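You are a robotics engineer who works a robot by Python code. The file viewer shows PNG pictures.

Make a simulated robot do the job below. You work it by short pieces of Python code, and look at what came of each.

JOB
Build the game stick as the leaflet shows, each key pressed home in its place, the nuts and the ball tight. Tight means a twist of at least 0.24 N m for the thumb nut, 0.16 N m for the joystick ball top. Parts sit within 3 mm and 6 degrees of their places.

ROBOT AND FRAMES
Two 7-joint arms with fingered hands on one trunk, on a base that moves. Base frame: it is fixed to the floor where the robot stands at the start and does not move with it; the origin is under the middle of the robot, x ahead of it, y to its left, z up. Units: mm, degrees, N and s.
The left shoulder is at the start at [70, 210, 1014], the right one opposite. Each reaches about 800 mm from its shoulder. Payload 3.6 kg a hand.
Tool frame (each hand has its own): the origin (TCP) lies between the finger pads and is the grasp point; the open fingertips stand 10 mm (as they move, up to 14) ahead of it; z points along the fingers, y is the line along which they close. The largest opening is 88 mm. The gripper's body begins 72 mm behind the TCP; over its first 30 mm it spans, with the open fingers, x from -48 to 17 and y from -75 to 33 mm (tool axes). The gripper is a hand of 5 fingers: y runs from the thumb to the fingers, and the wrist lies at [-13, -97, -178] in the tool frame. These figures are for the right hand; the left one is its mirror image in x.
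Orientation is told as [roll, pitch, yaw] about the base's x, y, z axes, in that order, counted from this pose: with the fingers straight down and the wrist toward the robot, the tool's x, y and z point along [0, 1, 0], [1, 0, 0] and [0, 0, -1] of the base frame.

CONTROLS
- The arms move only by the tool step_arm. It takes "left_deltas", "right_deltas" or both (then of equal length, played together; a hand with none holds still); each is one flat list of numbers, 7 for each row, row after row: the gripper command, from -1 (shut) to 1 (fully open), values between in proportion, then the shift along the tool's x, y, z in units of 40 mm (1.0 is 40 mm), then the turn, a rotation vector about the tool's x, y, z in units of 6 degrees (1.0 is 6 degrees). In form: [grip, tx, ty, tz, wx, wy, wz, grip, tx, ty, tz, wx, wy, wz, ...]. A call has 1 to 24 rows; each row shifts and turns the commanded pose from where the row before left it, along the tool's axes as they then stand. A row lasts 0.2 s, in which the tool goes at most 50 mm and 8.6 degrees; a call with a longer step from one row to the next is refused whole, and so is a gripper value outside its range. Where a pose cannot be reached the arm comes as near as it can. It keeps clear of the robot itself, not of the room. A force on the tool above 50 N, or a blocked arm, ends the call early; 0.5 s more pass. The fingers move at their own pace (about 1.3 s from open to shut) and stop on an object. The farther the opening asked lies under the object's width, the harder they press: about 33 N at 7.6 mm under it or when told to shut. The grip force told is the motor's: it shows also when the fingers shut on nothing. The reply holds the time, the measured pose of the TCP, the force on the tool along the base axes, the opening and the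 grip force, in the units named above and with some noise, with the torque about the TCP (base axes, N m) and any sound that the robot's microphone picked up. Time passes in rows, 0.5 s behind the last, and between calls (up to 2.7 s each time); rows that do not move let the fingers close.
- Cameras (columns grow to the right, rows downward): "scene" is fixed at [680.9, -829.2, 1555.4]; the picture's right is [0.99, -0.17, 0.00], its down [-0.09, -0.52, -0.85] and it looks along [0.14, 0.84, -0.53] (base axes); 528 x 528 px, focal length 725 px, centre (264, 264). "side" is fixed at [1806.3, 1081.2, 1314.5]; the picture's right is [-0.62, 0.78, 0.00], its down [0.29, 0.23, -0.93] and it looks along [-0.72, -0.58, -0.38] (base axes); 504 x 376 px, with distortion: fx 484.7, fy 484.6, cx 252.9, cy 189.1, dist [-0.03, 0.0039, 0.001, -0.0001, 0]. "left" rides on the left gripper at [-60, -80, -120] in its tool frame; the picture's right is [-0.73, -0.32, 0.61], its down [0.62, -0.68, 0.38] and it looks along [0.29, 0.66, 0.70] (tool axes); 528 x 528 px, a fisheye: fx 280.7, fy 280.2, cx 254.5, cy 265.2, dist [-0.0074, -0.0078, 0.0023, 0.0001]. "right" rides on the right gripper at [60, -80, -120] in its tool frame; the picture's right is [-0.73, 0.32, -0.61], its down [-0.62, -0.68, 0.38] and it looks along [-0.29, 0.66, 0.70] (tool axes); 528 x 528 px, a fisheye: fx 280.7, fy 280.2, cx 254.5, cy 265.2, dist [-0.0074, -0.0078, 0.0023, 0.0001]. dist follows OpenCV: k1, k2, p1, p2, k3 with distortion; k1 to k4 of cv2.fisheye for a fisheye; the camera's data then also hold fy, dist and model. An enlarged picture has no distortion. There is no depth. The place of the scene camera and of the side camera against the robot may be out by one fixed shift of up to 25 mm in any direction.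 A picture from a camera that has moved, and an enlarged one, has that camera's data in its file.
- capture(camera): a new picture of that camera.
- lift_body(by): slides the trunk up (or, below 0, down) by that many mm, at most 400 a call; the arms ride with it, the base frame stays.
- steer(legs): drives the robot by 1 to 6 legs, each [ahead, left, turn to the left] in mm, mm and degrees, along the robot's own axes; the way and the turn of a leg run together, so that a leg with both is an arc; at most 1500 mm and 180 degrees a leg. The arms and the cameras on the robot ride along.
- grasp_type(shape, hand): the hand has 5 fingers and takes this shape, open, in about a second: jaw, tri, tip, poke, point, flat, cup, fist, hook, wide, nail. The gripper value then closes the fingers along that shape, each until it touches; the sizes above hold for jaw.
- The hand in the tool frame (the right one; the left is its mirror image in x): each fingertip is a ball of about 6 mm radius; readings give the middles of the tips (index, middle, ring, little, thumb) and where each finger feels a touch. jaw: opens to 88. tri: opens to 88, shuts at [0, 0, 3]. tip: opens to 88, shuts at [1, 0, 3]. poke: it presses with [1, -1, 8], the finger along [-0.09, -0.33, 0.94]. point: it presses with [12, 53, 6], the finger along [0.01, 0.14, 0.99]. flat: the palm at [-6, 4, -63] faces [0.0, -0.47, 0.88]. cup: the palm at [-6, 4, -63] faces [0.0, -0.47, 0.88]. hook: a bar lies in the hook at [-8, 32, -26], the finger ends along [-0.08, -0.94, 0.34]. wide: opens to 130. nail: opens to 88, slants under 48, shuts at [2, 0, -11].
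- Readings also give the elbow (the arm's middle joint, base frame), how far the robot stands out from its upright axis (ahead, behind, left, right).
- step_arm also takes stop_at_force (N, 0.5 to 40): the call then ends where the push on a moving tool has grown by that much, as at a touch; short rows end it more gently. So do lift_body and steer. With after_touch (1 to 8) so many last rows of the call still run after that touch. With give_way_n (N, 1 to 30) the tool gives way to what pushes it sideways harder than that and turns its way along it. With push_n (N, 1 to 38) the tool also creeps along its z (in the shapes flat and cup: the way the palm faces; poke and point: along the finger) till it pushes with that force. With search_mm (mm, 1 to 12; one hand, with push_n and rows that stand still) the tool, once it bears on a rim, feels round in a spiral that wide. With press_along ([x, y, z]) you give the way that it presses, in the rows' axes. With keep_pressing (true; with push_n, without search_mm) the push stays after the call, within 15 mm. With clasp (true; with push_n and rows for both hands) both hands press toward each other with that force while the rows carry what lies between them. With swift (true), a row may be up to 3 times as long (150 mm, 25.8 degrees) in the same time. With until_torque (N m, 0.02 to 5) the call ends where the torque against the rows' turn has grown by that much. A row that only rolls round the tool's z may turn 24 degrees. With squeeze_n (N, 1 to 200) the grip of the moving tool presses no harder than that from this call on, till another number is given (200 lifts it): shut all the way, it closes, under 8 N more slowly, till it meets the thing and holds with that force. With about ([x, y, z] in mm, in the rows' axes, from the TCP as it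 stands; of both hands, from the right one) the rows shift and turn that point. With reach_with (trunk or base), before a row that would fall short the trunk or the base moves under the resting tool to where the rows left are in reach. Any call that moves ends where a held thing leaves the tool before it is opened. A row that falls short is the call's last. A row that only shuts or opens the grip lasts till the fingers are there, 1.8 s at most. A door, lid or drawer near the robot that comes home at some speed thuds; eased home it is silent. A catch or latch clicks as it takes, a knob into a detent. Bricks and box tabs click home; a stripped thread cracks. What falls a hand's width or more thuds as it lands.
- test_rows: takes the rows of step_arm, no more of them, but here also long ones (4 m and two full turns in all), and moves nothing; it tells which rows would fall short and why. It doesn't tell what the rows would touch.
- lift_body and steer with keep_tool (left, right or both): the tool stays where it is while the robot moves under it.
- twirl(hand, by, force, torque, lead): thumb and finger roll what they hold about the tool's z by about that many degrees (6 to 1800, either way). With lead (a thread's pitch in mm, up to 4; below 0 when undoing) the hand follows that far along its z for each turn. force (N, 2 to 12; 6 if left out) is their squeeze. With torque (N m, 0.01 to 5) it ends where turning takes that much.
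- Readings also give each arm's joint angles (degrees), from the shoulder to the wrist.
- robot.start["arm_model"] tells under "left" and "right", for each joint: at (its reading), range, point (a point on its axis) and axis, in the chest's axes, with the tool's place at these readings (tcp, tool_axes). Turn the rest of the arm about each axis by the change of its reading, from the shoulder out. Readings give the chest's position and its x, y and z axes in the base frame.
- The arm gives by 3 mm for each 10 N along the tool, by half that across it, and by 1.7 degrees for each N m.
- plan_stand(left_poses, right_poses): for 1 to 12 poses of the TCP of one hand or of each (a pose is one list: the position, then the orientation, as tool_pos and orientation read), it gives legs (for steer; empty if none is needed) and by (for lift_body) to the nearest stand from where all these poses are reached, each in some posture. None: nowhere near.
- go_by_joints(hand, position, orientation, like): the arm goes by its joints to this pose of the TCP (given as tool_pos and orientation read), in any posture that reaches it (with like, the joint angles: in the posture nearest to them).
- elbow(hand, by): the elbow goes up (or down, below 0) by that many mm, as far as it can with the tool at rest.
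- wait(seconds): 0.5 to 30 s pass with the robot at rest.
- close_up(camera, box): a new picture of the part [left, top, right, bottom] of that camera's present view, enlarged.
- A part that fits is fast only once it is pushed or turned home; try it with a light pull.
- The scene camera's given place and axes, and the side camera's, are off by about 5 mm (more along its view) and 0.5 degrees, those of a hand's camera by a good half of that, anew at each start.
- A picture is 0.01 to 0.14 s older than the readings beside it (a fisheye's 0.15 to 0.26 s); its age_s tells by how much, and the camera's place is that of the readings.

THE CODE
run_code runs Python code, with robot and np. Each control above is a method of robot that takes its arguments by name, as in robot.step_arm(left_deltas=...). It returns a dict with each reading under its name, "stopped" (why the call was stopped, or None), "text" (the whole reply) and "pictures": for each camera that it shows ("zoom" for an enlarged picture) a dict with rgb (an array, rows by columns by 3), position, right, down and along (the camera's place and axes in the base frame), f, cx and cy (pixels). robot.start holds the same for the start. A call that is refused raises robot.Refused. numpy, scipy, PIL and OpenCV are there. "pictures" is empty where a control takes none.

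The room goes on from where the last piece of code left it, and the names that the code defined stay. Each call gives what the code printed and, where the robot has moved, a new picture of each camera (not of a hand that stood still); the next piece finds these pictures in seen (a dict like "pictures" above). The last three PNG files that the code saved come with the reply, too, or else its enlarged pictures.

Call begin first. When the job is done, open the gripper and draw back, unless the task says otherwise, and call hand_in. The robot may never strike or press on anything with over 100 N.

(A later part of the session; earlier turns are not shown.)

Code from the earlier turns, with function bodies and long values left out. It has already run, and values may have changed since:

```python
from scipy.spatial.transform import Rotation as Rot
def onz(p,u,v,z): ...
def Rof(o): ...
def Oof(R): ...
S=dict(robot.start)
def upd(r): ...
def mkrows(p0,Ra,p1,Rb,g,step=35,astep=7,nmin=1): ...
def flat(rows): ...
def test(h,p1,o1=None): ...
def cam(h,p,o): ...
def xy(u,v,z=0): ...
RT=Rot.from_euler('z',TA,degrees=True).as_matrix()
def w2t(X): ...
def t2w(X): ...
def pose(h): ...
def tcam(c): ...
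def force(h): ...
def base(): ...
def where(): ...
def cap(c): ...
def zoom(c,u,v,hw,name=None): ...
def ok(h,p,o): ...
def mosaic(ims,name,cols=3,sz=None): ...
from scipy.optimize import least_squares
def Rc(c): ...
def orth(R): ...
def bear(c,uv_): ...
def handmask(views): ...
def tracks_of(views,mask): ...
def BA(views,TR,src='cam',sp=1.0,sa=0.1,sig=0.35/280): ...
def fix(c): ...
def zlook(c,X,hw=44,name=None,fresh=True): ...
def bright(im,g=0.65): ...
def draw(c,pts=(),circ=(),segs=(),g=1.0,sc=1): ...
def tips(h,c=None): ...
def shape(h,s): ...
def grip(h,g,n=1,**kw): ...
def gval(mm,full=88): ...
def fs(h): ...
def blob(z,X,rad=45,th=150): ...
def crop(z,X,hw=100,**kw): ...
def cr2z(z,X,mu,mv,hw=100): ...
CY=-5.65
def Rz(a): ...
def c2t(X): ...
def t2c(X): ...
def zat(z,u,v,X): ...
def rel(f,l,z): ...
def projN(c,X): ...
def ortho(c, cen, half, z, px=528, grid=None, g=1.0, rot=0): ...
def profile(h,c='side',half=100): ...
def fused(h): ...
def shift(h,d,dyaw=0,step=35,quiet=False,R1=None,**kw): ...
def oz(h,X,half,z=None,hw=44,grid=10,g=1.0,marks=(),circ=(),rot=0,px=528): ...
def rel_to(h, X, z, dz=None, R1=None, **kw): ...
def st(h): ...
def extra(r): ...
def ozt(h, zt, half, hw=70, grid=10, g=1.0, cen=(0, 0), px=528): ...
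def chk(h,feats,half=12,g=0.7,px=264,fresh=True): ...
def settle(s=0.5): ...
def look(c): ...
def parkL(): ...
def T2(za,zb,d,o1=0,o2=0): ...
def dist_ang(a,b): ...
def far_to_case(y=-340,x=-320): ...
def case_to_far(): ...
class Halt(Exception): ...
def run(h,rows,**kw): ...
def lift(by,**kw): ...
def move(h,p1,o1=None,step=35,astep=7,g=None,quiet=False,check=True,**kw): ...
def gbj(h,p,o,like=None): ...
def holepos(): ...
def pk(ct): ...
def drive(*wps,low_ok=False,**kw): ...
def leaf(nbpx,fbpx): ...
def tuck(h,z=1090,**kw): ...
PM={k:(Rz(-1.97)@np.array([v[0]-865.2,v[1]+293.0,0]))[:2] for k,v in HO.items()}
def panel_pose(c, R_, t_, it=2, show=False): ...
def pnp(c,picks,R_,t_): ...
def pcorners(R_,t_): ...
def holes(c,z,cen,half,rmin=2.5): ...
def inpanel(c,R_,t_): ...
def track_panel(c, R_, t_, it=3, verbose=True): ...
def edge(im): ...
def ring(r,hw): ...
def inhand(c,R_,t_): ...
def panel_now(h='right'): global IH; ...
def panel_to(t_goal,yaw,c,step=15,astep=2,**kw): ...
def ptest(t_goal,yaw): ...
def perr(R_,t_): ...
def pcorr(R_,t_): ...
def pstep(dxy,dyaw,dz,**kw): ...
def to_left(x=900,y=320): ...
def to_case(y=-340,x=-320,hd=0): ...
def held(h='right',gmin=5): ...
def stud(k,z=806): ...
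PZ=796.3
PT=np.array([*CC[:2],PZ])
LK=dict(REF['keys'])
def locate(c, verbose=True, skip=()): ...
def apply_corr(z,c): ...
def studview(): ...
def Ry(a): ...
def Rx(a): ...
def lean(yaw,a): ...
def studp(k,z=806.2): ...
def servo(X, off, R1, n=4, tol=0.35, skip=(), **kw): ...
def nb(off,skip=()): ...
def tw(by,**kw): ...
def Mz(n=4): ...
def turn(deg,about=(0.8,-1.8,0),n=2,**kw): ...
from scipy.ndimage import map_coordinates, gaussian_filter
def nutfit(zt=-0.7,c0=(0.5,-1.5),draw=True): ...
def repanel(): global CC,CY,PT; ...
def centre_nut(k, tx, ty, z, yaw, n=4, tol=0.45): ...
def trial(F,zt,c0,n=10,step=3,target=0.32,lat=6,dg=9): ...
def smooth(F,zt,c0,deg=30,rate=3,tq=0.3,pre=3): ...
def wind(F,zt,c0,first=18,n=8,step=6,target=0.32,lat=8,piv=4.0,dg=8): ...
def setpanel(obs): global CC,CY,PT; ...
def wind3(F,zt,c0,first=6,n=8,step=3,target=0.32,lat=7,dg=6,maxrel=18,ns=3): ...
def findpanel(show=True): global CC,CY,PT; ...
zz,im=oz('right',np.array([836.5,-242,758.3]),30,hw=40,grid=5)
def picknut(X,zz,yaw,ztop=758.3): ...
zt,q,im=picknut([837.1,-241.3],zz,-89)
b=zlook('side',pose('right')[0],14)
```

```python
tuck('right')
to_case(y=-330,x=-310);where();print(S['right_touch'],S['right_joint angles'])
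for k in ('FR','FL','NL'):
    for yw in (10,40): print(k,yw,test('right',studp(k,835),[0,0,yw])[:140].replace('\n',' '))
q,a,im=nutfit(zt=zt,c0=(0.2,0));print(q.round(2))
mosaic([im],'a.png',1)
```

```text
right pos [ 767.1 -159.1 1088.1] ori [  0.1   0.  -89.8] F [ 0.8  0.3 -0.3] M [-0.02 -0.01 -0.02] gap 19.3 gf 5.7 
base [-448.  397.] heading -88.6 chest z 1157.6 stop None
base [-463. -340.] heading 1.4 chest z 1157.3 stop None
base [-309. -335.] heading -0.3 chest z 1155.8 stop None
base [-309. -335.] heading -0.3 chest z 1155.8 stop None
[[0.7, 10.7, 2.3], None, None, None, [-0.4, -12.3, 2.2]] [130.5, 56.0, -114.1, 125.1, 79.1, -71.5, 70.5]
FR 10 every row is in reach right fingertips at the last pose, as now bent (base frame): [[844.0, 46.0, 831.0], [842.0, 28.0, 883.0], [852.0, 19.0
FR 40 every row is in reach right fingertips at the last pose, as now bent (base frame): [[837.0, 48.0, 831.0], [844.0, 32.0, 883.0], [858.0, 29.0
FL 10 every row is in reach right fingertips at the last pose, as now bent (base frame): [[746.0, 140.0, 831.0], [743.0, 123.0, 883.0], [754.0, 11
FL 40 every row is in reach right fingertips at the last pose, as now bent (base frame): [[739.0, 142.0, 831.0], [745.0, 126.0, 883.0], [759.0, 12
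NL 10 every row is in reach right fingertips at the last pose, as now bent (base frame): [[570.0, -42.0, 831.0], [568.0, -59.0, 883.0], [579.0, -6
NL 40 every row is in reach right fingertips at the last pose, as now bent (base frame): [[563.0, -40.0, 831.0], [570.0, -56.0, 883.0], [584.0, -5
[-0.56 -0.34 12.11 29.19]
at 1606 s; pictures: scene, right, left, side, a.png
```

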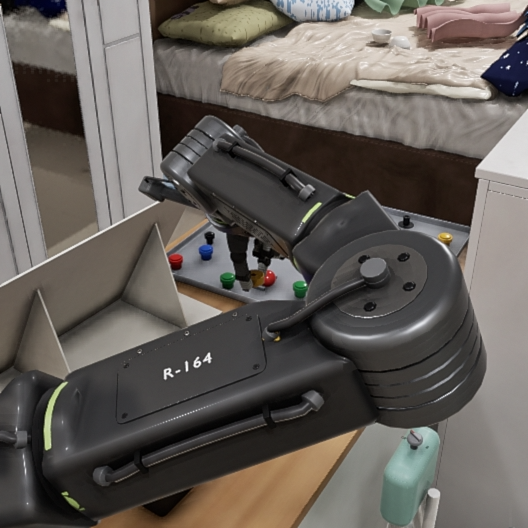

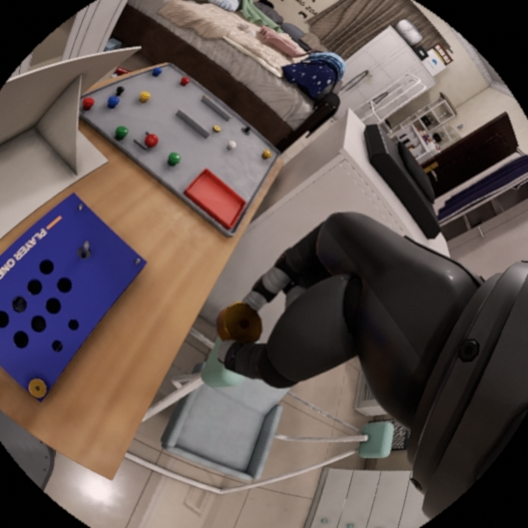

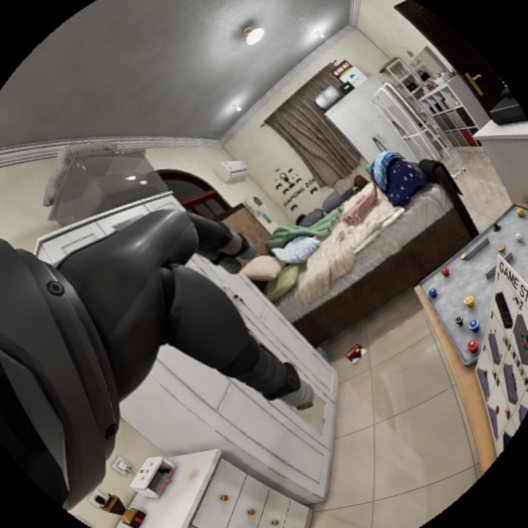

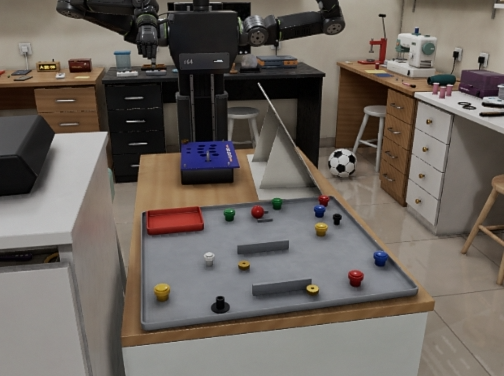

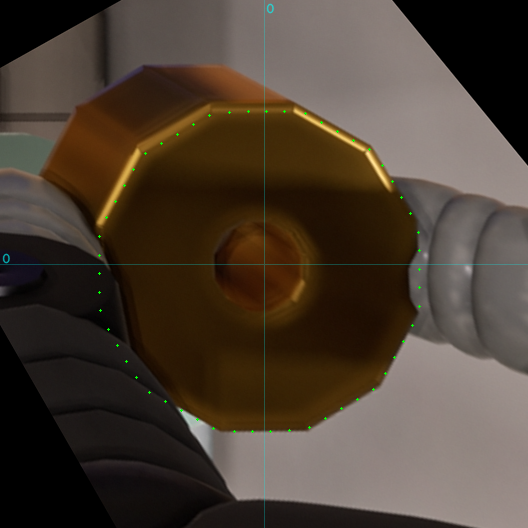

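```python
def hover_nut(k,zt,yaw=30):
    move('right',studp(k,900),[0,0,yaw],quiet=True)
    move('right',studp(k,842),[0,0,yaw],quiet=True)
    q,a,im2=nutfit(zt=zt,c0=(0,-0.5));off=np.array([q[0]+0.1,q[1],zt+12.3]);print('off',off.round(2),S['right_touch'])
    c=servo(studp(k,826),off,[0,0,yaw],tol=0.6,n=3)
    zz=apply_corr(zlook('right',studp(k),30,fresh=False),c)
    im=ortho(zz,studp(k),15,806.2,px=528,grid=5);print(studp(k).round(1))
    b=zlook('side',studp(k,818),12)
    mosaic([im,im2,b['rgb'],c['rgb']],'a.png',2);return off
off=hover_nut('FR',zt)
```

```text
off [-0.16 -0.78 10.88] [[0.5, 10.8, 2.2], None, None, None, [0.9, -13.1, 2.7]]
not located
[ 322.3 -443.2  806.2]
at 1610 s; pictures: scene, right, side, a.png
```

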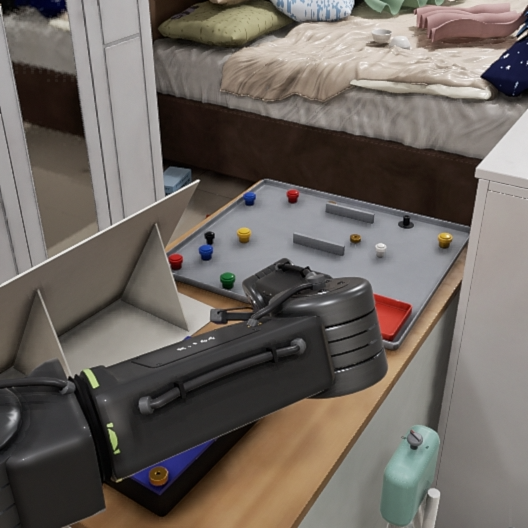

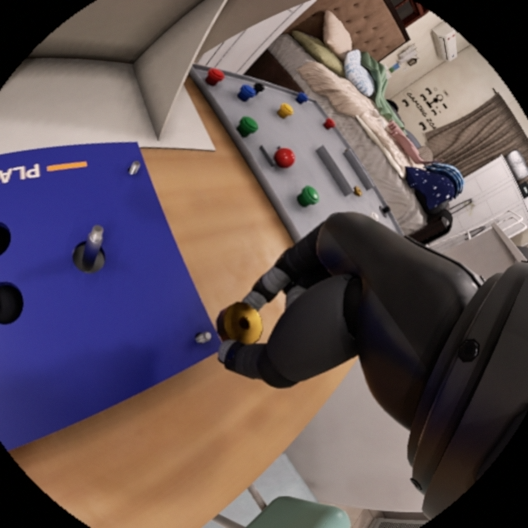

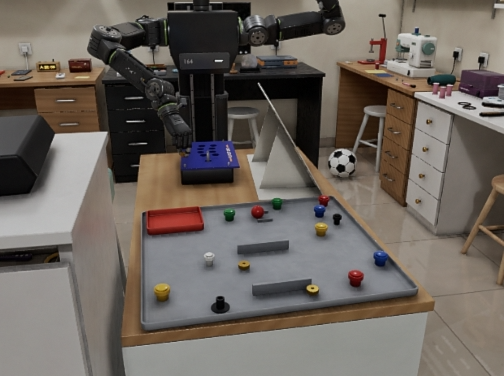

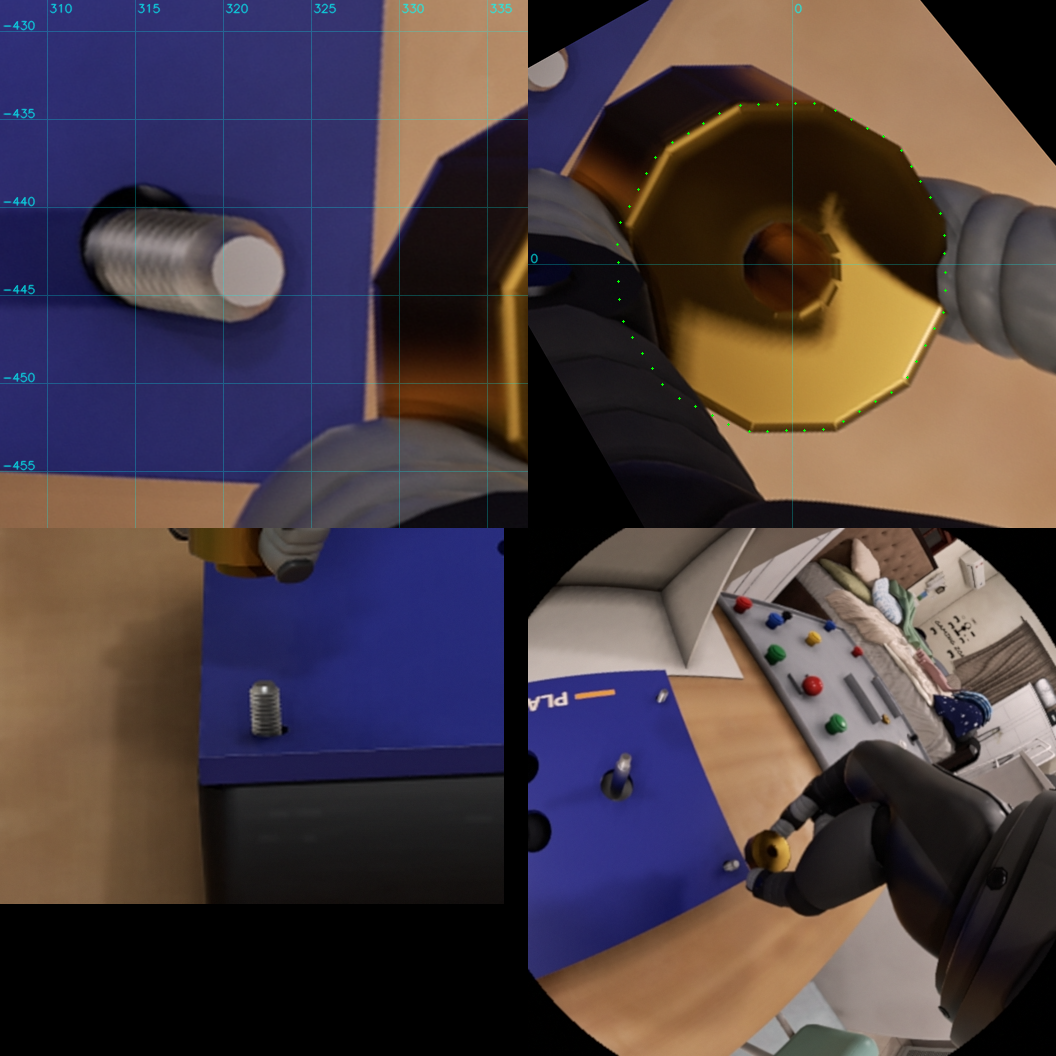

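```python
print({k:(np.round(v[0],1),v[2]) for k,v in LK.items()})
c=look('right');cc=inpanel(c,Rz(CY),PT)
im=ortho(cc,(70,0),105,0,px=840,grid=10);mosaic([im],'a.png',1)
```

```text
{'F1': (array([15. , 32.2]), 15), 'F3': (array([-55.1,  24.2]), 15), 'F4': (array([-90.3,  30.2]), 15), 'B4': (array([-90.3,  -9.9]), 15), 'J': (array([75.2,  5. ]), 13), 't0': (array([-78.,  77.]), 14), 't1': (array([-45.,  77.]), 14), 't2': (array([-15.,  77.]), 14), 't3': (array([15., 77.]), 14), 't4': (array([45., 77.]), 14), 't5': (array([78., 77.]), 14), 'F2': (array([-19.9,  24.2]), 15), 'B1': (array([15. , -7.9]), 15), 'B2': (array([-20. , -15.9]), 15), 'B3': (array([-55.2, -16. ]), 15), 'S1': (array([-20., -56.]), 11), 'S2': (array([-60.2, -56.3]), 11)}
at 1610 s; pictures: a.png
```

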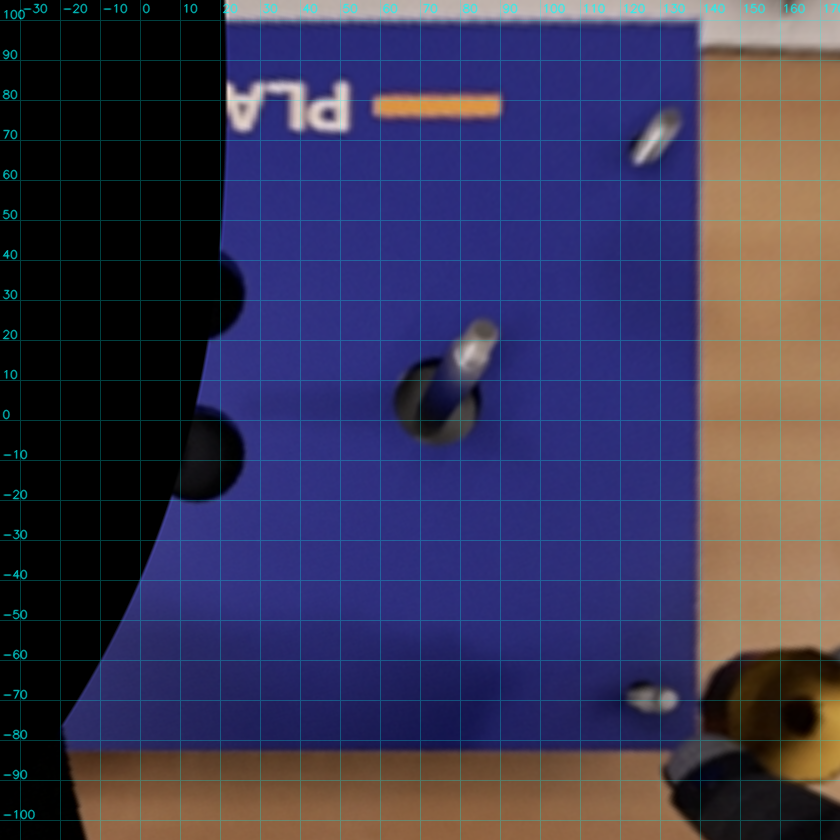

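```python
PO={'x1':140.5,'x0':-140.5,'y1':100.3,'y0':-82.2};HR={'F':12.25,'B':12.25,'S':8.1,'J':10.75}
FILLED=set()
def edge_model():
    P=[];N=[];L=[]
    for y in np.arange(-76,96,5.): 
        P+=[(PO['x1'],y),(PO['x0'],y)];N+=[(1,0),(-1,0)];L+=['x1','x0']
    for x in np.arange(-134,135,5.):
        P+=[(x,PO['y1']),(x,PO['y0'])];N+=[(0,1),(0,-1)];L+=['y1','y0']
    for k,v in PM.items():
        if k in FILLED or k[0] not in HR: continue
        for a in np.radians(np.arange(0,360,15)):
            u=np.array([np.cos(a),np.sin(a)]);P.append(np.array(v[:2])+HR[k[0]]*u);N.append(-u);L.append(k)
    return np.array(P,float),np.array(N,float),np.array(L)
def edge_obs(c,w=3.5):
    P,N,L=edge_model();R_=Rz(CY);X=np.c_[P,np.zeros(len(P))]@R_.T+PT;n=np.c_[N,np.zeros(len(P))]@R_.T
    d=c['position']-X;D=np.linalg.norm(d,axis=1);uv=projN(c,X)
    ok=((d*n).sum(1)/D<0.03)&(D<300)&(uv.min(1)>8)&(uv.max(1)<520)&(np.hypot(uv[:,0]-254,uv[:,1]-265)<305)&((d@c['along'])<0)
    X,n,L,D=X[ok],n[ok],L[ok],D[ok];s=np.arange(-w,w+0.01,0.25)
    q=projN(c,(X[:,None]+s[None,:,None]*n[:,None]).reshape(-1,3));f=c['rgb'].astype(float)
    b=f[...,2]-0.5*(f[...,0]+f[...,1]);v=map_coordinates(b,[q[:,1],q[:,0]],order=1).reshape(len(X),-1)
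    a0=v[:,:3].mean(1);a1=v[:,-3:].mean(1);good=(a0>18)&(a0-a1>0.6*a0)&(a1<14)
    t=np.clip((v-a1[:,None])/np.maximum(a0-a1,1)[:,None],0,1);off=-w-0.125+0.25*t.sum(1)
    good&=(np.abs(np.diff(t,axis=1)).sum(1)<1.35)&(np.abs(off)<w-1.0)
    return X[good],n[good],L[good],off[good],D[good]
def locate2(c,verbose=True,skip=(),prior=(1.5,0.15)):
    c=dict(c);c0=dict(c);x=np.zeros(6);p0,Rt0=c0['tool']
    def model(x):
        dR=Rot.from_rotvec(x[3:],degrees=True).as_matrix();return p0+x[:3]+dR@(c0['position']-p0),dR
    for it,w in enumerate((5,3.5,2.5)):
        X,n,L,off,D=edge_obs(c,w)
        if len(X)<20:
            if verbose: print('locate2 few',len(X))
            return c0
        B=(X+n*off[:,None]-c['position'])@Rc(c)
        def res(x):
            pos,dR=model(x);d=B@(dR@Rc(c0)).T;Y=pos+d*((PZ-pos[2])/d[:,2])[:,None];r=((Y-X)*n).sum(1)/(0.25*D/150)
            return np.r_[np.sign(r)*np.sqrt(2*np.log1p(r*r/2))*0.5,x[:3]/prior[0],x[3:]/prior[1]]
        s=least_squares(res,x);x=s.x;pos,dR=model(x)
        c['position']=pos;c['right'],c['down'],c['along']=(dR@Rc(c0)).T;c['tool']=(p0+x[:3],dR@Rt0)
    if verbose: print('locate2',x.round(2),len(X),{k:int((L==k).sum()) for k in set(L)})
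    c['corr']=(p0,x);return c
locate1=locate
acc={}
for pos,yw in (([60,-70,850],5),([-10,-75,850],10)):
    move('right',c2t([pos[0],pos[1],880]),[0,0,yw],quiet=True);move('right',c2t(pos),[0,0,yw],quiet=True)
    c0=look('right');c=locate1(c0);X,n,L,off_,D=edge_obs(c,3)
    print({k:(round(float(np.median(off_[L==k])),2),int((L==k).sum())) for k in sorted(set(L))})
    c2=locate2(c0)
```

```text
locate [ 1.38  0.75 -0.13 -0.02  0.01  0.09] 9 med 0.03
{np.str_('B1'): (0.3, 11), np.str_('B3'): (0.19, 7), np.str_('F1'): (0.28, 11), np.str_('F2'): (0.21, 10), np.str_('J'): (-0.14, 11), np.str_('S1'): (0.02, 11), np.str_('S2'): (-0.17, 11), np.str_('x1'): (-0.21, 35), np.str_('y0'): (-0.33, 35), np.str_('y1'): (-0.36, 21)}
locate2 [ 1.35  0.58  0.25  0.03 -0.04  0.14] 162 {np.str_('y0'): 34, np.str_('x1'): 35, np.str_('F1'): 11, np.str_('B1'): 11, np.str_('B3'): 7, np.str_('y1'): 21, np.str_('S2'): 11, np.str_('S1'): 11, np.str_('J'): 11, np.str_('F2'): 10}
Traceback (most recent call last):
  File "code171", line 45, in <module>
    move('right',c2t([pos[0],pos[1],880]),[0,0,yw],quiet=True);move('right',c2t(pos),[0,0,yw],quiet=True)
    ~~~~^^^^^^^^^^^^^^^^^^^^^^^^^^^^^^^^^^^^^^^^^^^^^^^^^^^^^^
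  File "code71", line 4, in move
    p0,Ra=pose(h);p1=np.array(p1,float);Rb=Ra if o1 is None else (Rof(o1) if np.ndim(o1)==1 else o1)
          ~~~~^^^
  File "code18", line 5, in pose
    def pose(h): return w2t(S[h+'_tool_pos']),RT.T@Rof(S[h+'_orientation'])
                        ~~~^^^^^^^^^^^^^^^^^^
  File "code18", line 3, in w2t
    def w2t(X): return RT.T@(np.array(X,float)-D)
                             ~~~~~~~~~~~~~~~~~^~
ValueError: operands could not be broadcast together with shapes (3,) (163,)
at 1613 s; pictures: scene, right, side
```

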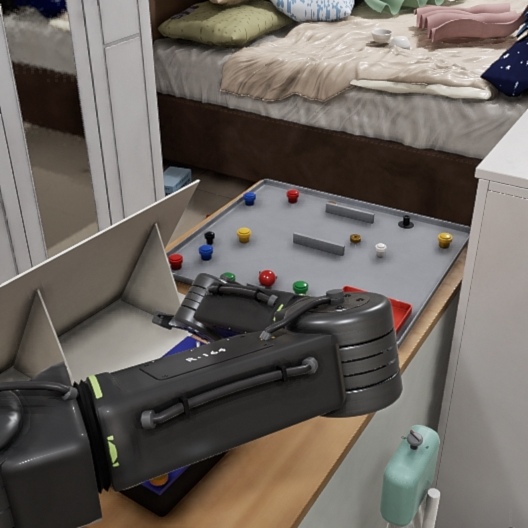

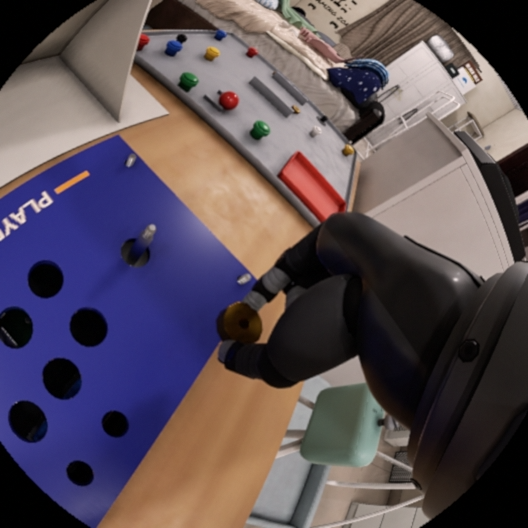

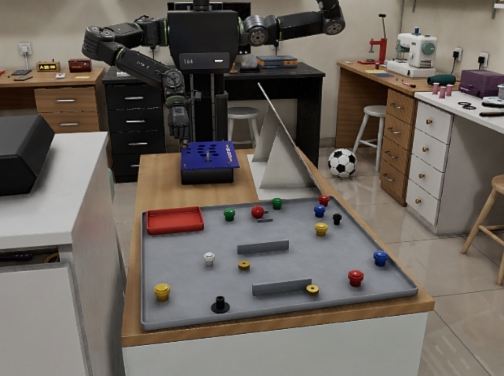

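```python
import linecache
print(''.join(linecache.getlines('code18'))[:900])
print(np.array([656.2,-132.8,810.2])-RT@np.array([78.2,-416.9,810.2]),np.array([609.5,-195.0,867.7])-RT@np.array([0.5,-422.8,867.6]))
# which short global names do my helpers rely on?
import types
used=set()
def names(co):
    s=set(co.co_names)
    for k in co.co_consts:
        if isinstance(k,types.CodeType): s|=names(k)
    return s
for k,f in list(globals().items()):
    if isinstance(f,types.FunctionType) and f.__code__.co_filename.startswith('code'): used|=names(f.__code__)
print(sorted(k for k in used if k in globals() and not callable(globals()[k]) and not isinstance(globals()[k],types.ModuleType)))
```

```text
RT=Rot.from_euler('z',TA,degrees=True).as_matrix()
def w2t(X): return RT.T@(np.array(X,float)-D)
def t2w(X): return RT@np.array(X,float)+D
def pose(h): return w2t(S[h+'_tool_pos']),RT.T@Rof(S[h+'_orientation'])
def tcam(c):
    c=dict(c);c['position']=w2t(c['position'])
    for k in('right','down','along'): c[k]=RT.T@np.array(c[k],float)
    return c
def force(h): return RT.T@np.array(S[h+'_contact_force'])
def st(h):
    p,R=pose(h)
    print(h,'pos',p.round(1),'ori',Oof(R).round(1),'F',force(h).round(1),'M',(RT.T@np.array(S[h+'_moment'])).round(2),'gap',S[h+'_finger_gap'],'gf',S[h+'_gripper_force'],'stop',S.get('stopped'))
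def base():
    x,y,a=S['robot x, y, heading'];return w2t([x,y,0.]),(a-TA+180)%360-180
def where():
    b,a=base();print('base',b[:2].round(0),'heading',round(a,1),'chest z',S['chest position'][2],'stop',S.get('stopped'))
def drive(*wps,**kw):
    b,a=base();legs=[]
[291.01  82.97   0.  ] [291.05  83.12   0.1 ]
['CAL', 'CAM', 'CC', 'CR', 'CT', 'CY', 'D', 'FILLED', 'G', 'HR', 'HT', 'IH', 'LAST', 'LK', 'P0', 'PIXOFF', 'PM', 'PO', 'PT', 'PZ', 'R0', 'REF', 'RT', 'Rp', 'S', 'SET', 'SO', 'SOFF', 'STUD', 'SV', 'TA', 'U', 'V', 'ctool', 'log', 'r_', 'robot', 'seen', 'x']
at 1613 s; pictures: none, as the robot has not moved
```

```python
import re
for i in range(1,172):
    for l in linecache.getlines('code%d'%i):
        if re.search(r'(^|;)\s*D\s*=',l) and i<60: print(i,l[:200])
D=np.array([291.,83.,0.]);print(pose('right')[0],c0['tool'][0])
for k,f in list(globals().items()):
    if isinstance(f,types.FunctionType) and f.__code__.co_filename.startswith('code'):
        u=names(f.__code__)&{'U','V','P0','R0','Rp','r_','ctool','CR','CT','HT','IH','SV'}
        if u: print(k,u)
```

```text
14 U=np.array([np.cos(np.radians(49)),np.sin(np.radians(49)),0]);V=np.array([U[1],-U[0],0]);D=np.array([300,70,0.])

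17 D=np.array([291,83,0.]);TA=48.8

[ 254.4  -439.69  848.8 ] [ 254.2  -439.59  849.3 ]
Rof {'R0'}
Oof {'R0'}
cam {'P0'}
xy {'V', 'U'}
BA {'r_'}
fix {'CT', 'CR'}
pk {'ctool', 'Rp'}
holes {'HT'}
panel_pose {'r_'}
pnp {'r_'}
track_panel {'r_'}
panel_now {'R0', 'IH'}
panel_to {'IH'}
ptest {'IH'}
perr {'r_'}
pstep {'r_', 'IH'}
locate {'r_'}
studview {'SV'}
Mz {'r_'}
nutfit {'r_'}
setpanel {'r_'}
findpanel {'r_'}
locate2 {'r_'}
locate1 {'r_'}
at 1613 s; pictures: none, as the robot has not moved
```

```python
PO.update(x1=140.3,x0=-140.3,y1=99.95,y0=-81.9);HR.update(F=12.0,B=12.0,S=8.15,J=10.9)
c2=locate2(c0)
locate=locate2
off=hover_nut('FR',zt)
```

```text
locate2 [ 1.35  0.72 -0.   -0.03 -0.03  0.09] 162 {np.str_('y0'): 34, np.str_('x1'): 35, np.str_('F1'): 11, np.str_('B1'): 11, np.str_('B3'): 7, np.str_('y1'): 21, np.str_('S2'): 11, np.str_('S1'): 11, np.str_('J'): 11, np.str_('F2'): 10}
off [-0.04 -1.03 10.88] [[-0.7, 10.7, 3.0], None, None, None, [-0.1, -12.8, 1.8]]
err [-0.8  -2.37 -6.  ] ori [-0.2  0.  30. ]
err [-0.49  0.12  0.41] ori [ 0.2 -0.2 30. ]
[ 322.3 -443.2  806.2]
at 1617 s; pictures: scene, right, side, a.png
```

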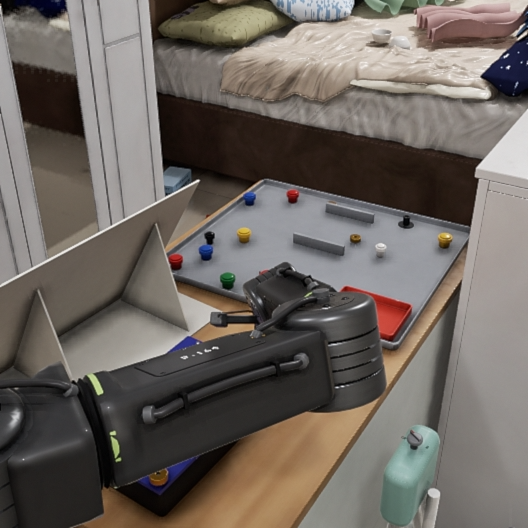

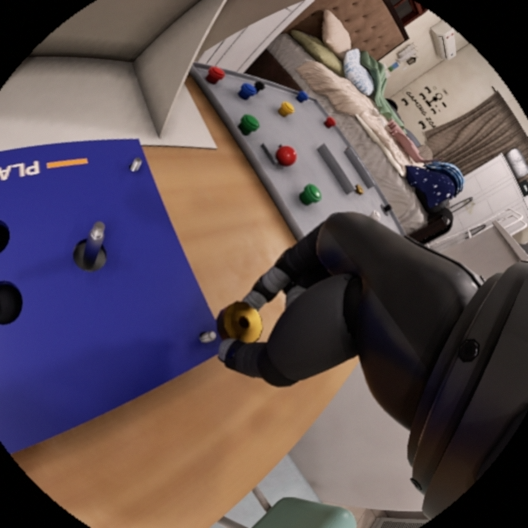

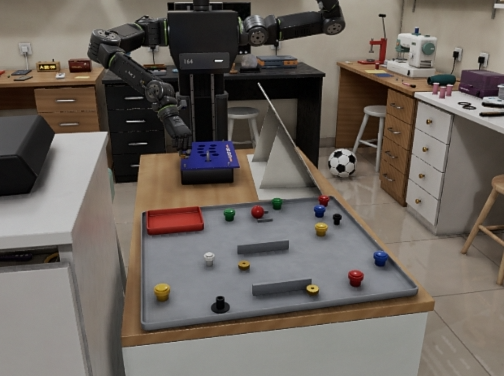

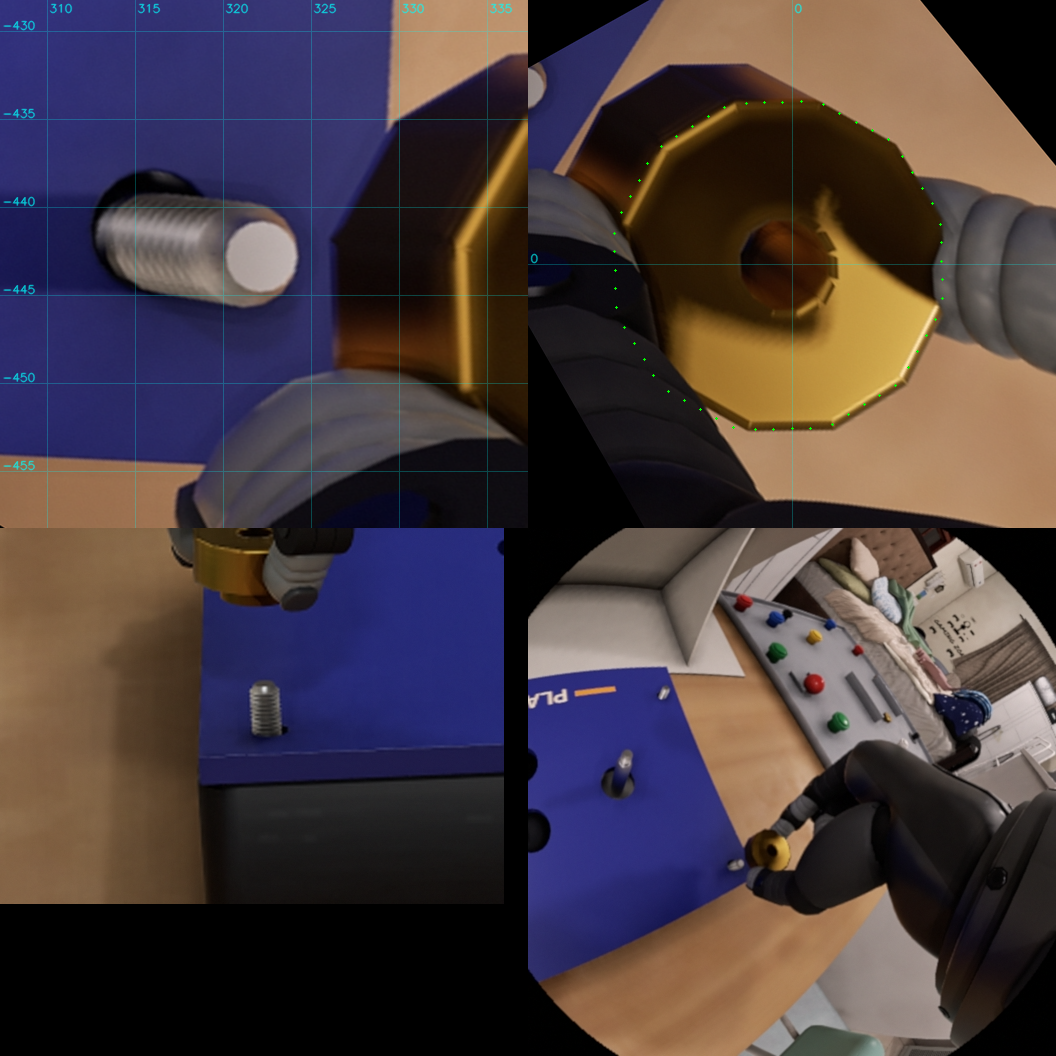

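```python
def put_nut(k,off,yaw=30,dxy=(0,0)):
    X=studp(k,808)+[dxy[0],dxy[1],0]
    c=servo(X,off,[0,0,yaw],stop_at_force=2.5,tol=0.55,n=4)
    r=shift('right',[0,0,-9.5],step=1,stop_at_force=2.5,quiet=True)
    c=nb(off);zb=(c['tool'][0]+c['tool'][1]@off)[2]
    q,a,im2=nutfit(zt=off[2]-12.3,c0=off[:2]);print(q.round(1),r['stopped'])
    b=zlook('side',studp(k,812),9)
    mosaic([im2,b['rgb']],'a.png',2);return zb
zb=put_nut('FR',off,dxy=(0,0.5))
```

```text
err [ -0.47   0.63 -17.59] ori [ 0.2 -0.2 30. ]
err [ 0.58  0.2  -1.56] ori [ 0.2 -0.2 30. ]
err [0.39 0.44 0.24] ori [-0.3  0.3 30. ]
err [-0.14 -0.02 -0.03] ori [ 0.2 -0.  30. ]
pt [ 322.16 -442.9   800.8 ] F [-2.02 -0.48 -0.43] M [0.03, 0.0, 0.01] gap 18.2 [0.0, 10.9, 2.6] [0.0, -13.1, 2.6]
[ 0.1 -1.2 12.2 28.7] stopped in row 10 (right hand): the force on the tool changed by as much as was asked; the commanded pose now lies on the row's line, as far along as the tool got
at 1624 s; pictures: scene, right, side, a.png
```

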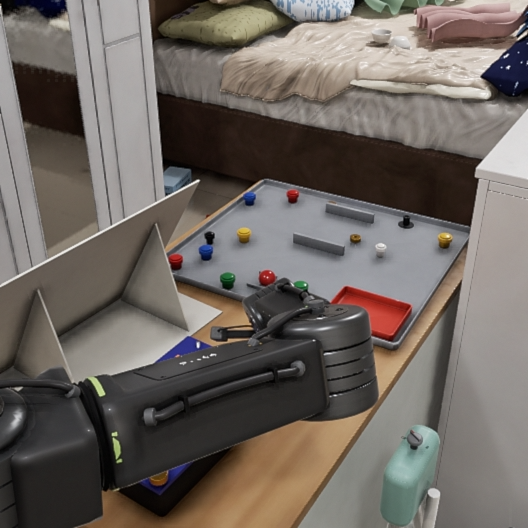

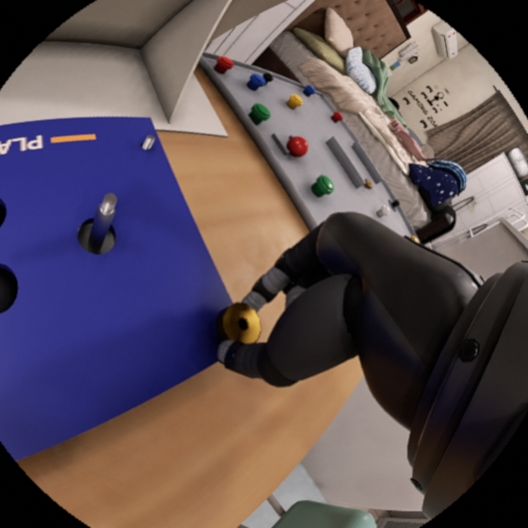

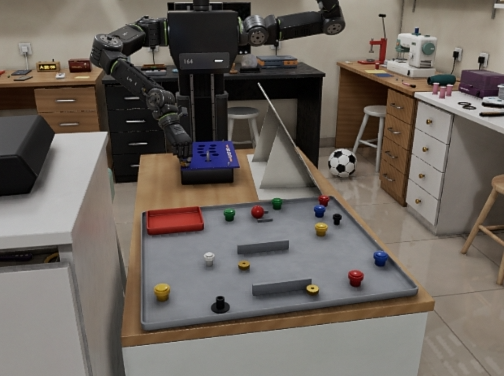

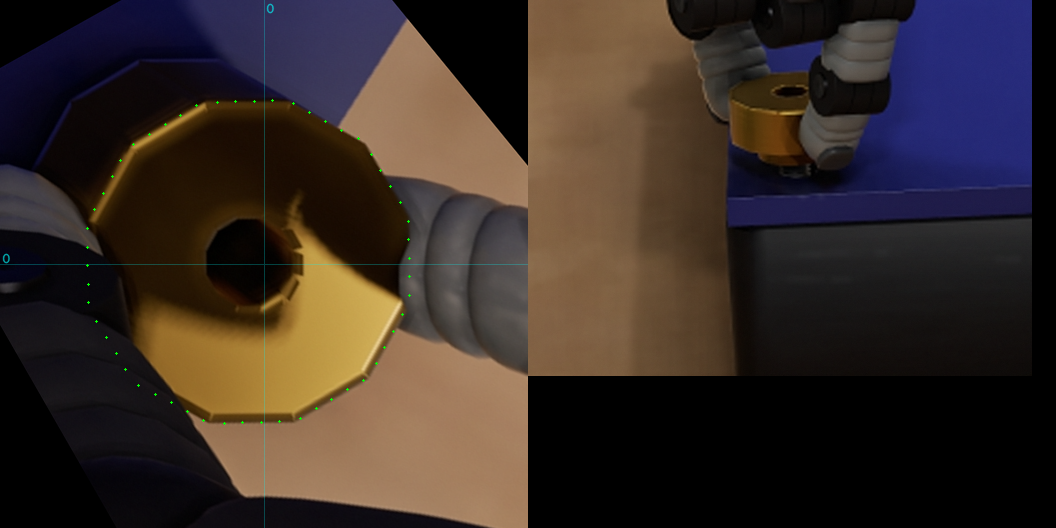

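```python
def rundown(k):
    for i in range(3):
        r=tw(900,lead=1,force=6,torque=0.08)
        if r['stopped']: break
    c=locate(look('right'));print(c['tool'][0].round(1))
    q,a,im=nutfit(zt=c['tool'][0][2]-808.6,c0=(0,-1));print(q.round(1),round(a,1))
    b=zlook('side',studp(k,812),9);mosaic([im,b['rgb']],'a.png',2)
rundown('FR')
```

```text
['fingers rolled: 900.0', 'strokes: 24'] None
right pos [ 321.9 -443.2  809.6] ori [ 0.2  0.  29.9] F [-0.9  0.3 -0.1] M [ 0.02  0.01 -0.01] gap 31.0 gf 0.1 
['fingers rolled: 326.0', 'strokes: 10', 'stopped: the twist at the wrist rose to the torque asked for'] the twist at the wrist rose to the torque asked for
right pos [ 323.2 -443.   808.3] ori [  0.5   0.4 -26.5] F [-0.  -0.6 -0.4] M [-0.03 -0.01 -0.02] gap 27.9 gf 0.0 STOP the twist at the wrist rose to the torque asked for
locate2 [ 1.58  2.08  0.54 -0.03  0.01  0.09] 60 {np.str_('y0'): 17, np.str_('x1'): 25, np.str_('B1'): 8, np.str_('FR'): 2, np.str_('J'): 8}
[ 325.2 -441.9  809.2]
[-3.2 -2.4 11.9 16.8] 16.7
at 1710 s; pictures: scene, right, side, a.png
```

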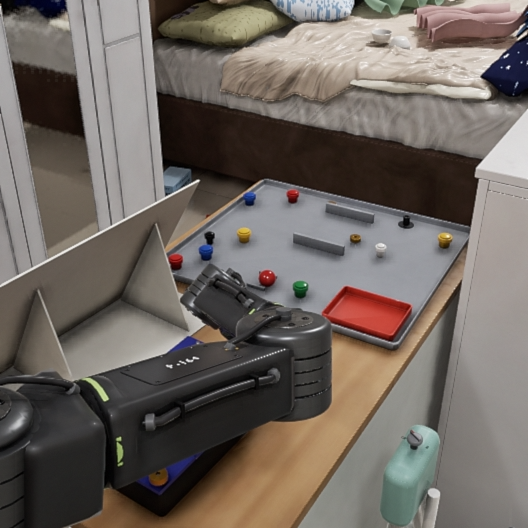

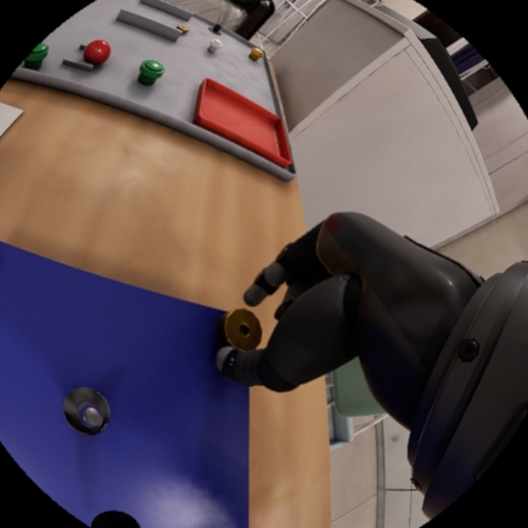

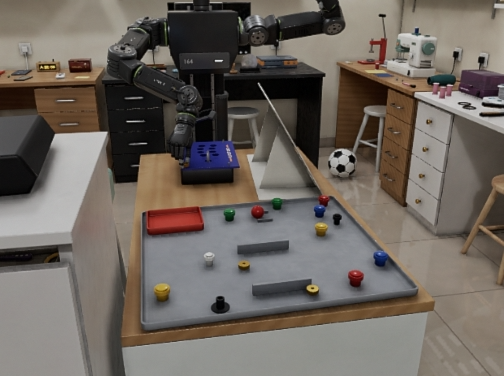

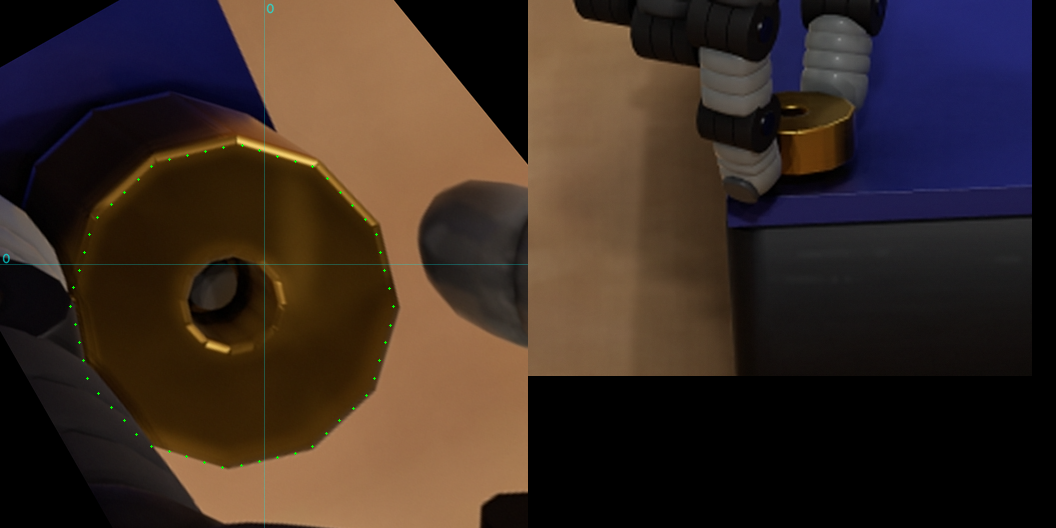

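```python
FILLED|={'FR','FL','NR','NL'}
grip('right',gval(38));shift('right',[0,0,1.5],quiet=True)
def recentre(k,yaw,tx=0,ty=-1.0,z=809):
    p,R=pose('right');move('right',[p[0],p[1],max(p[2],z+1)],[0,0,yaw],quiet=True)
    servo(studp(k,z),np.array([tx,ty,0]),[0,0,yaw],tol=0.9,n=2,stop_at_force=3)
    return centre_nut(k,tx,ty,z,yaw,n=3)
q,a,zt,im0=recentre('FR',45)
t0=S['t'];r=tw(200,lead=1,force=6,torque=0.28);print(S['t']-t0)
c=locate(look('right'));q,a,im=nutfit(zt=c['tool'][0][2]-808.6,c0=(0,-1));print(q.round(1),round(a,1))
mosaic([im0,im],'a.png',2)
```

```text
err [-1.66 -0.34 -1.84] ori [-0.1 -0.1 45.4]
err [ 0.37 -0.18 -0.09] ori [-0.1 -0.1 44.9]
centred [-0.4 -0.9 12.  -1.9] z 809.6 ang 16.9 True
['fingers rolled: 70.0', 'strokes: 2', 'stopped: the wrist has no room to roll'] the wrist has no room to roll
right pos [ 322.7 -442.7  808.3] ori [ 0.1  0.1 45. ] F [ 0.3 -0.2  0.6] M [0.02 0.01 0.02] gap 18.5 gf 6.5 STOP the wrist has no room to roll
13.599999999999909
locate2 [ 0.56  1.41  0.33  0.   -0.08  0.06] 114 {np.str_('y0'): 21, np.str_('x1'): 30, np.str_('B1'): 8, np.str_('F1'): 12, np.str_('y1'): 31, np.str_('J'): 12}
[ 0.4 -0.9 12.   4.1] 10.8
at 1731 s; pictures: scene, right, side, a.png
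```

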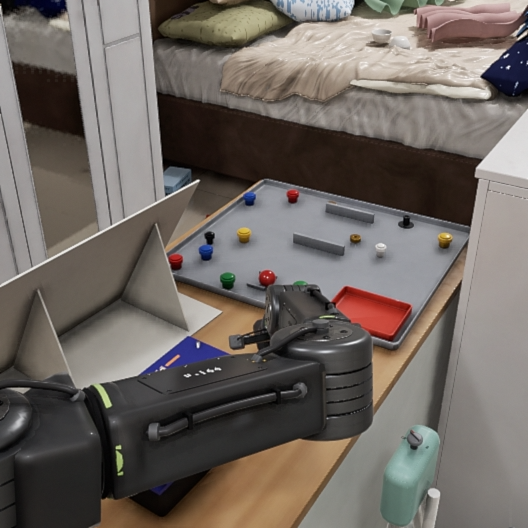

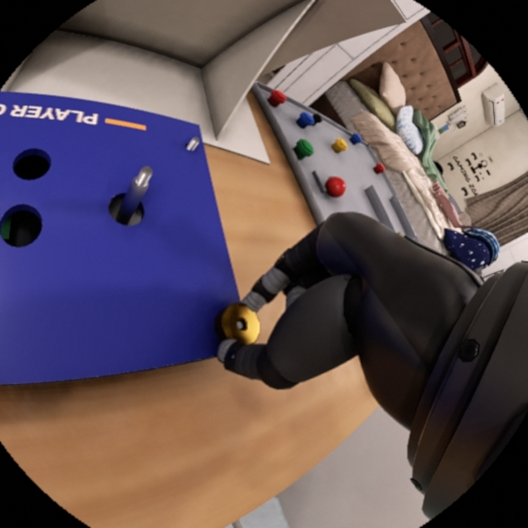

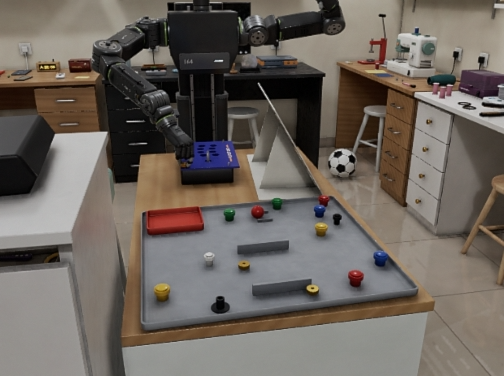

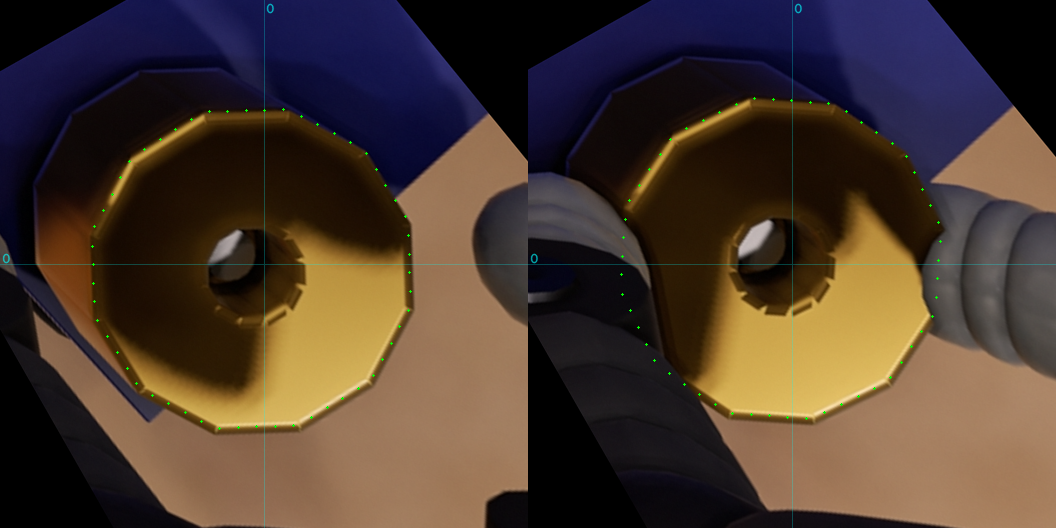

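```python
def wind2(F,zt,c0,first=12,n=20,step=4,target=0.30,lat=7,dg=5,maxrel=22,ns=2,ymin=-20,piv=4.0):
    m0=Mz(4)
    grip('right',-1,squeeze_n=F);grip('right',-1,n=3);m=Mz(1)-m0;q,a,im=nutfit(zt=zt,c0=c0);g0=S['right_finger_gap'];ims=[im];lg=[]
    yw=lambda:Oof(pose('right')[1])[2]
    def pr(i): print(i,'yaw %.1f'%yw(),'rel %.1f'%relw,'Mz %.2f'%m[2],'Ft',(pose('right')[1].T@m[3:]).round(1),'nut',q[:2].round(1),'ang %.1f'%a,'gap',S['right_finger_gap'],S['right_gripper_force'])
    relw=0;pr('g');frac=1
    for i in range(n):
        deg=first if i==0 else min(step,max(2.0,maxrel+1-relw));f=pose('right')[1].T@m[3:];t=np.clip(f[:2]/7,-0.8,0.8)
        nn=max(2,int(np.ceil(deg/4)));ab=[q[0],q[1]+piv*frac,0];y0=yw()
        r=upd(robot.step_arm(right_deltas=[-1,t[0]/40/nn,t[1]/40/nn,0,0,0,deg/6/nn]*nn,about=[float(v) for v in ab]))
        ex=[l for l in r['text'].split('\n') if 'sound' in l or 'heard' in l or 'crack' in l]
        if ex or r['stopped']: print(ex,r['stopped'])
        m=Mz(ns)-m0
        if m[2]>target-0.04: m=(m*ns+3*(Mz(3)-m0))/(ns+3)
        q,a1,im=nutfit(zt=zt,c0=q[:2]);moved=(a-a1+8)%30-8;a=a1;lg.append((m[2],moved));ims.append(im);relw+=(y0-yw())-moved;frac=np.clip(1-moved/deg,0,1);pr(i)
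        if m[2]>target or r['stopped'] or ex or np.hypot(m[3],m[4])>lat or g0-S['right_finger_gap']>dg or relw>maxrel or yw()<ymin: break
    print('turned',round(sum(l[1] for l in lg),1),'peak',round(max(l[0] for l in lg),2),'m0',m0.round(2))
    grip('right',gval(38))
    return lg,ims
grip('right',gval(38))
yaw=a+30+6
q,a,zt,im0=recentre('FR',yaw,tx=-0.2)
lg,ims=wind2(26,zt,q[:2])
mosaic([ims[0],ims[len(ims)//2]]+ims[-2:],'a.png',2)
```

```text
err [ 0.21  0.15 -1.35] ori [-0.1  0.1 46.6]
err [-0.15 -1.47  0.68] ori [-0.1  0.1 46.7]
end [ 0.17  0.54 -1.22]
centred [-0.3 -1.4 12.   5.9] z 809.1 ang 10.6 True
g yaw 46.7 rel 0.0 Mz 0.04 Ft [ 1.2 -0.7  0.4] nut [-0.6 -1.1] ang 14.6 gap 14.3 25.9
0 yaw 34.6 rel 5.9 Mz 0.15 Ft [ 0.4 -0.4  0.2] nut [-1.1 -1.3] ang 8.3 gap 13.5 25.9
1 yaw 30.6 rel 2.9 Mz 0.17 Ft [-2.9 -0.1  0.3] nut [-0.9 -1. ] ang 1.4 gap 13.6 25.7
2 yaw 26.8 rel 0.7 Mz 0.16 Ft [-3.1 -0.2  0.4] nut [-1.3 -1.1] ang 25.3 gap 13.5 25.7
3 yaw 22.6 rel 5.5 Mz 0.13 Ft [ 0.  -0.4  0.4] nut [-1.7 -1. ] ang 25.9 gap 13.5 26.0
4 yaw 18.8 rel 9.3 Mz 0.17 Ft [-0.2 -1.2  0.4] nut [-2.4 -1. ] ang 26.0 gap 13.1 26.3
5 yaw 14.9 rel 8.3 Mz 0.20 Ft [-0.8 -3.1  0.2] nut [-2. -1.] ang 21.1 gap 13.2 26.1
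6 yaw 10.7 rel 6.7 Mz 0.20 Ft [-0.6 -1.4  0.3] nut [-1.3 -0.6] ang 15.3 gap 13.2 25.9
7 yaw 7.0 rel 8.7 Mz 0.25 Ft [-0.5 -0.8  0. ] nut [-1.4 -0.6] ang 13.5 gap 13.2 25.9
8 yaw 2.8 rel 9.8 Mz 0.22 Ft [-0.6 -1.   0.2] nut [-1.5 -0.5] ang 10.5 gap 13.2 25.8
9 yaw -1.0 rel 11.4 Mz 0.24 Ft [-3.  -1.4  0.3] nut [-2.1 -0.4] ang 8.2 gap 13.2 25.8
10 yaw -5.2 rel 6.3 Mz 0.27 Ft [-2.   0.1  0.3] nut [-1.5 -0.8] ang 28.9 gap 12.9 26.5
11 yaw -9.0 rel 8.6 Mz 0.23 Ft [-0.6 -0.4  0.3] nut [-2.  -0.8] ang 27.5 gap 12.9 26.1
12 yaw -13.3 rel 13.8 Mz 0.27 Ft [-0.6 -0.2  0.2] nut [-2.8 -0.4] ang 28.3 gap 13.0 25.9
13 yaw -17.6 rel 16.8 Mz 0.29 Ft [-1.9  0.2 -1.3] nut [-5.6 -2.7] ang 27.1 gap 10.0 26.0
[] stopped in row 1 (right hand): the held thing left the tool; the commanded pose is now the measured one
14 yaw -17.7 rel 14.3 Mz 0.02 Ft [ 0.7  2.1 -0.1] nut [-4.6 -0.6] ang 24.5 gap 0.4 26.0
turned 50.1 peak 0.29 m0 [-0.    0.   -0.02 -0.13 -0.04  0.18]
at 1788 s; pictures: scene, right, side, a.png
```

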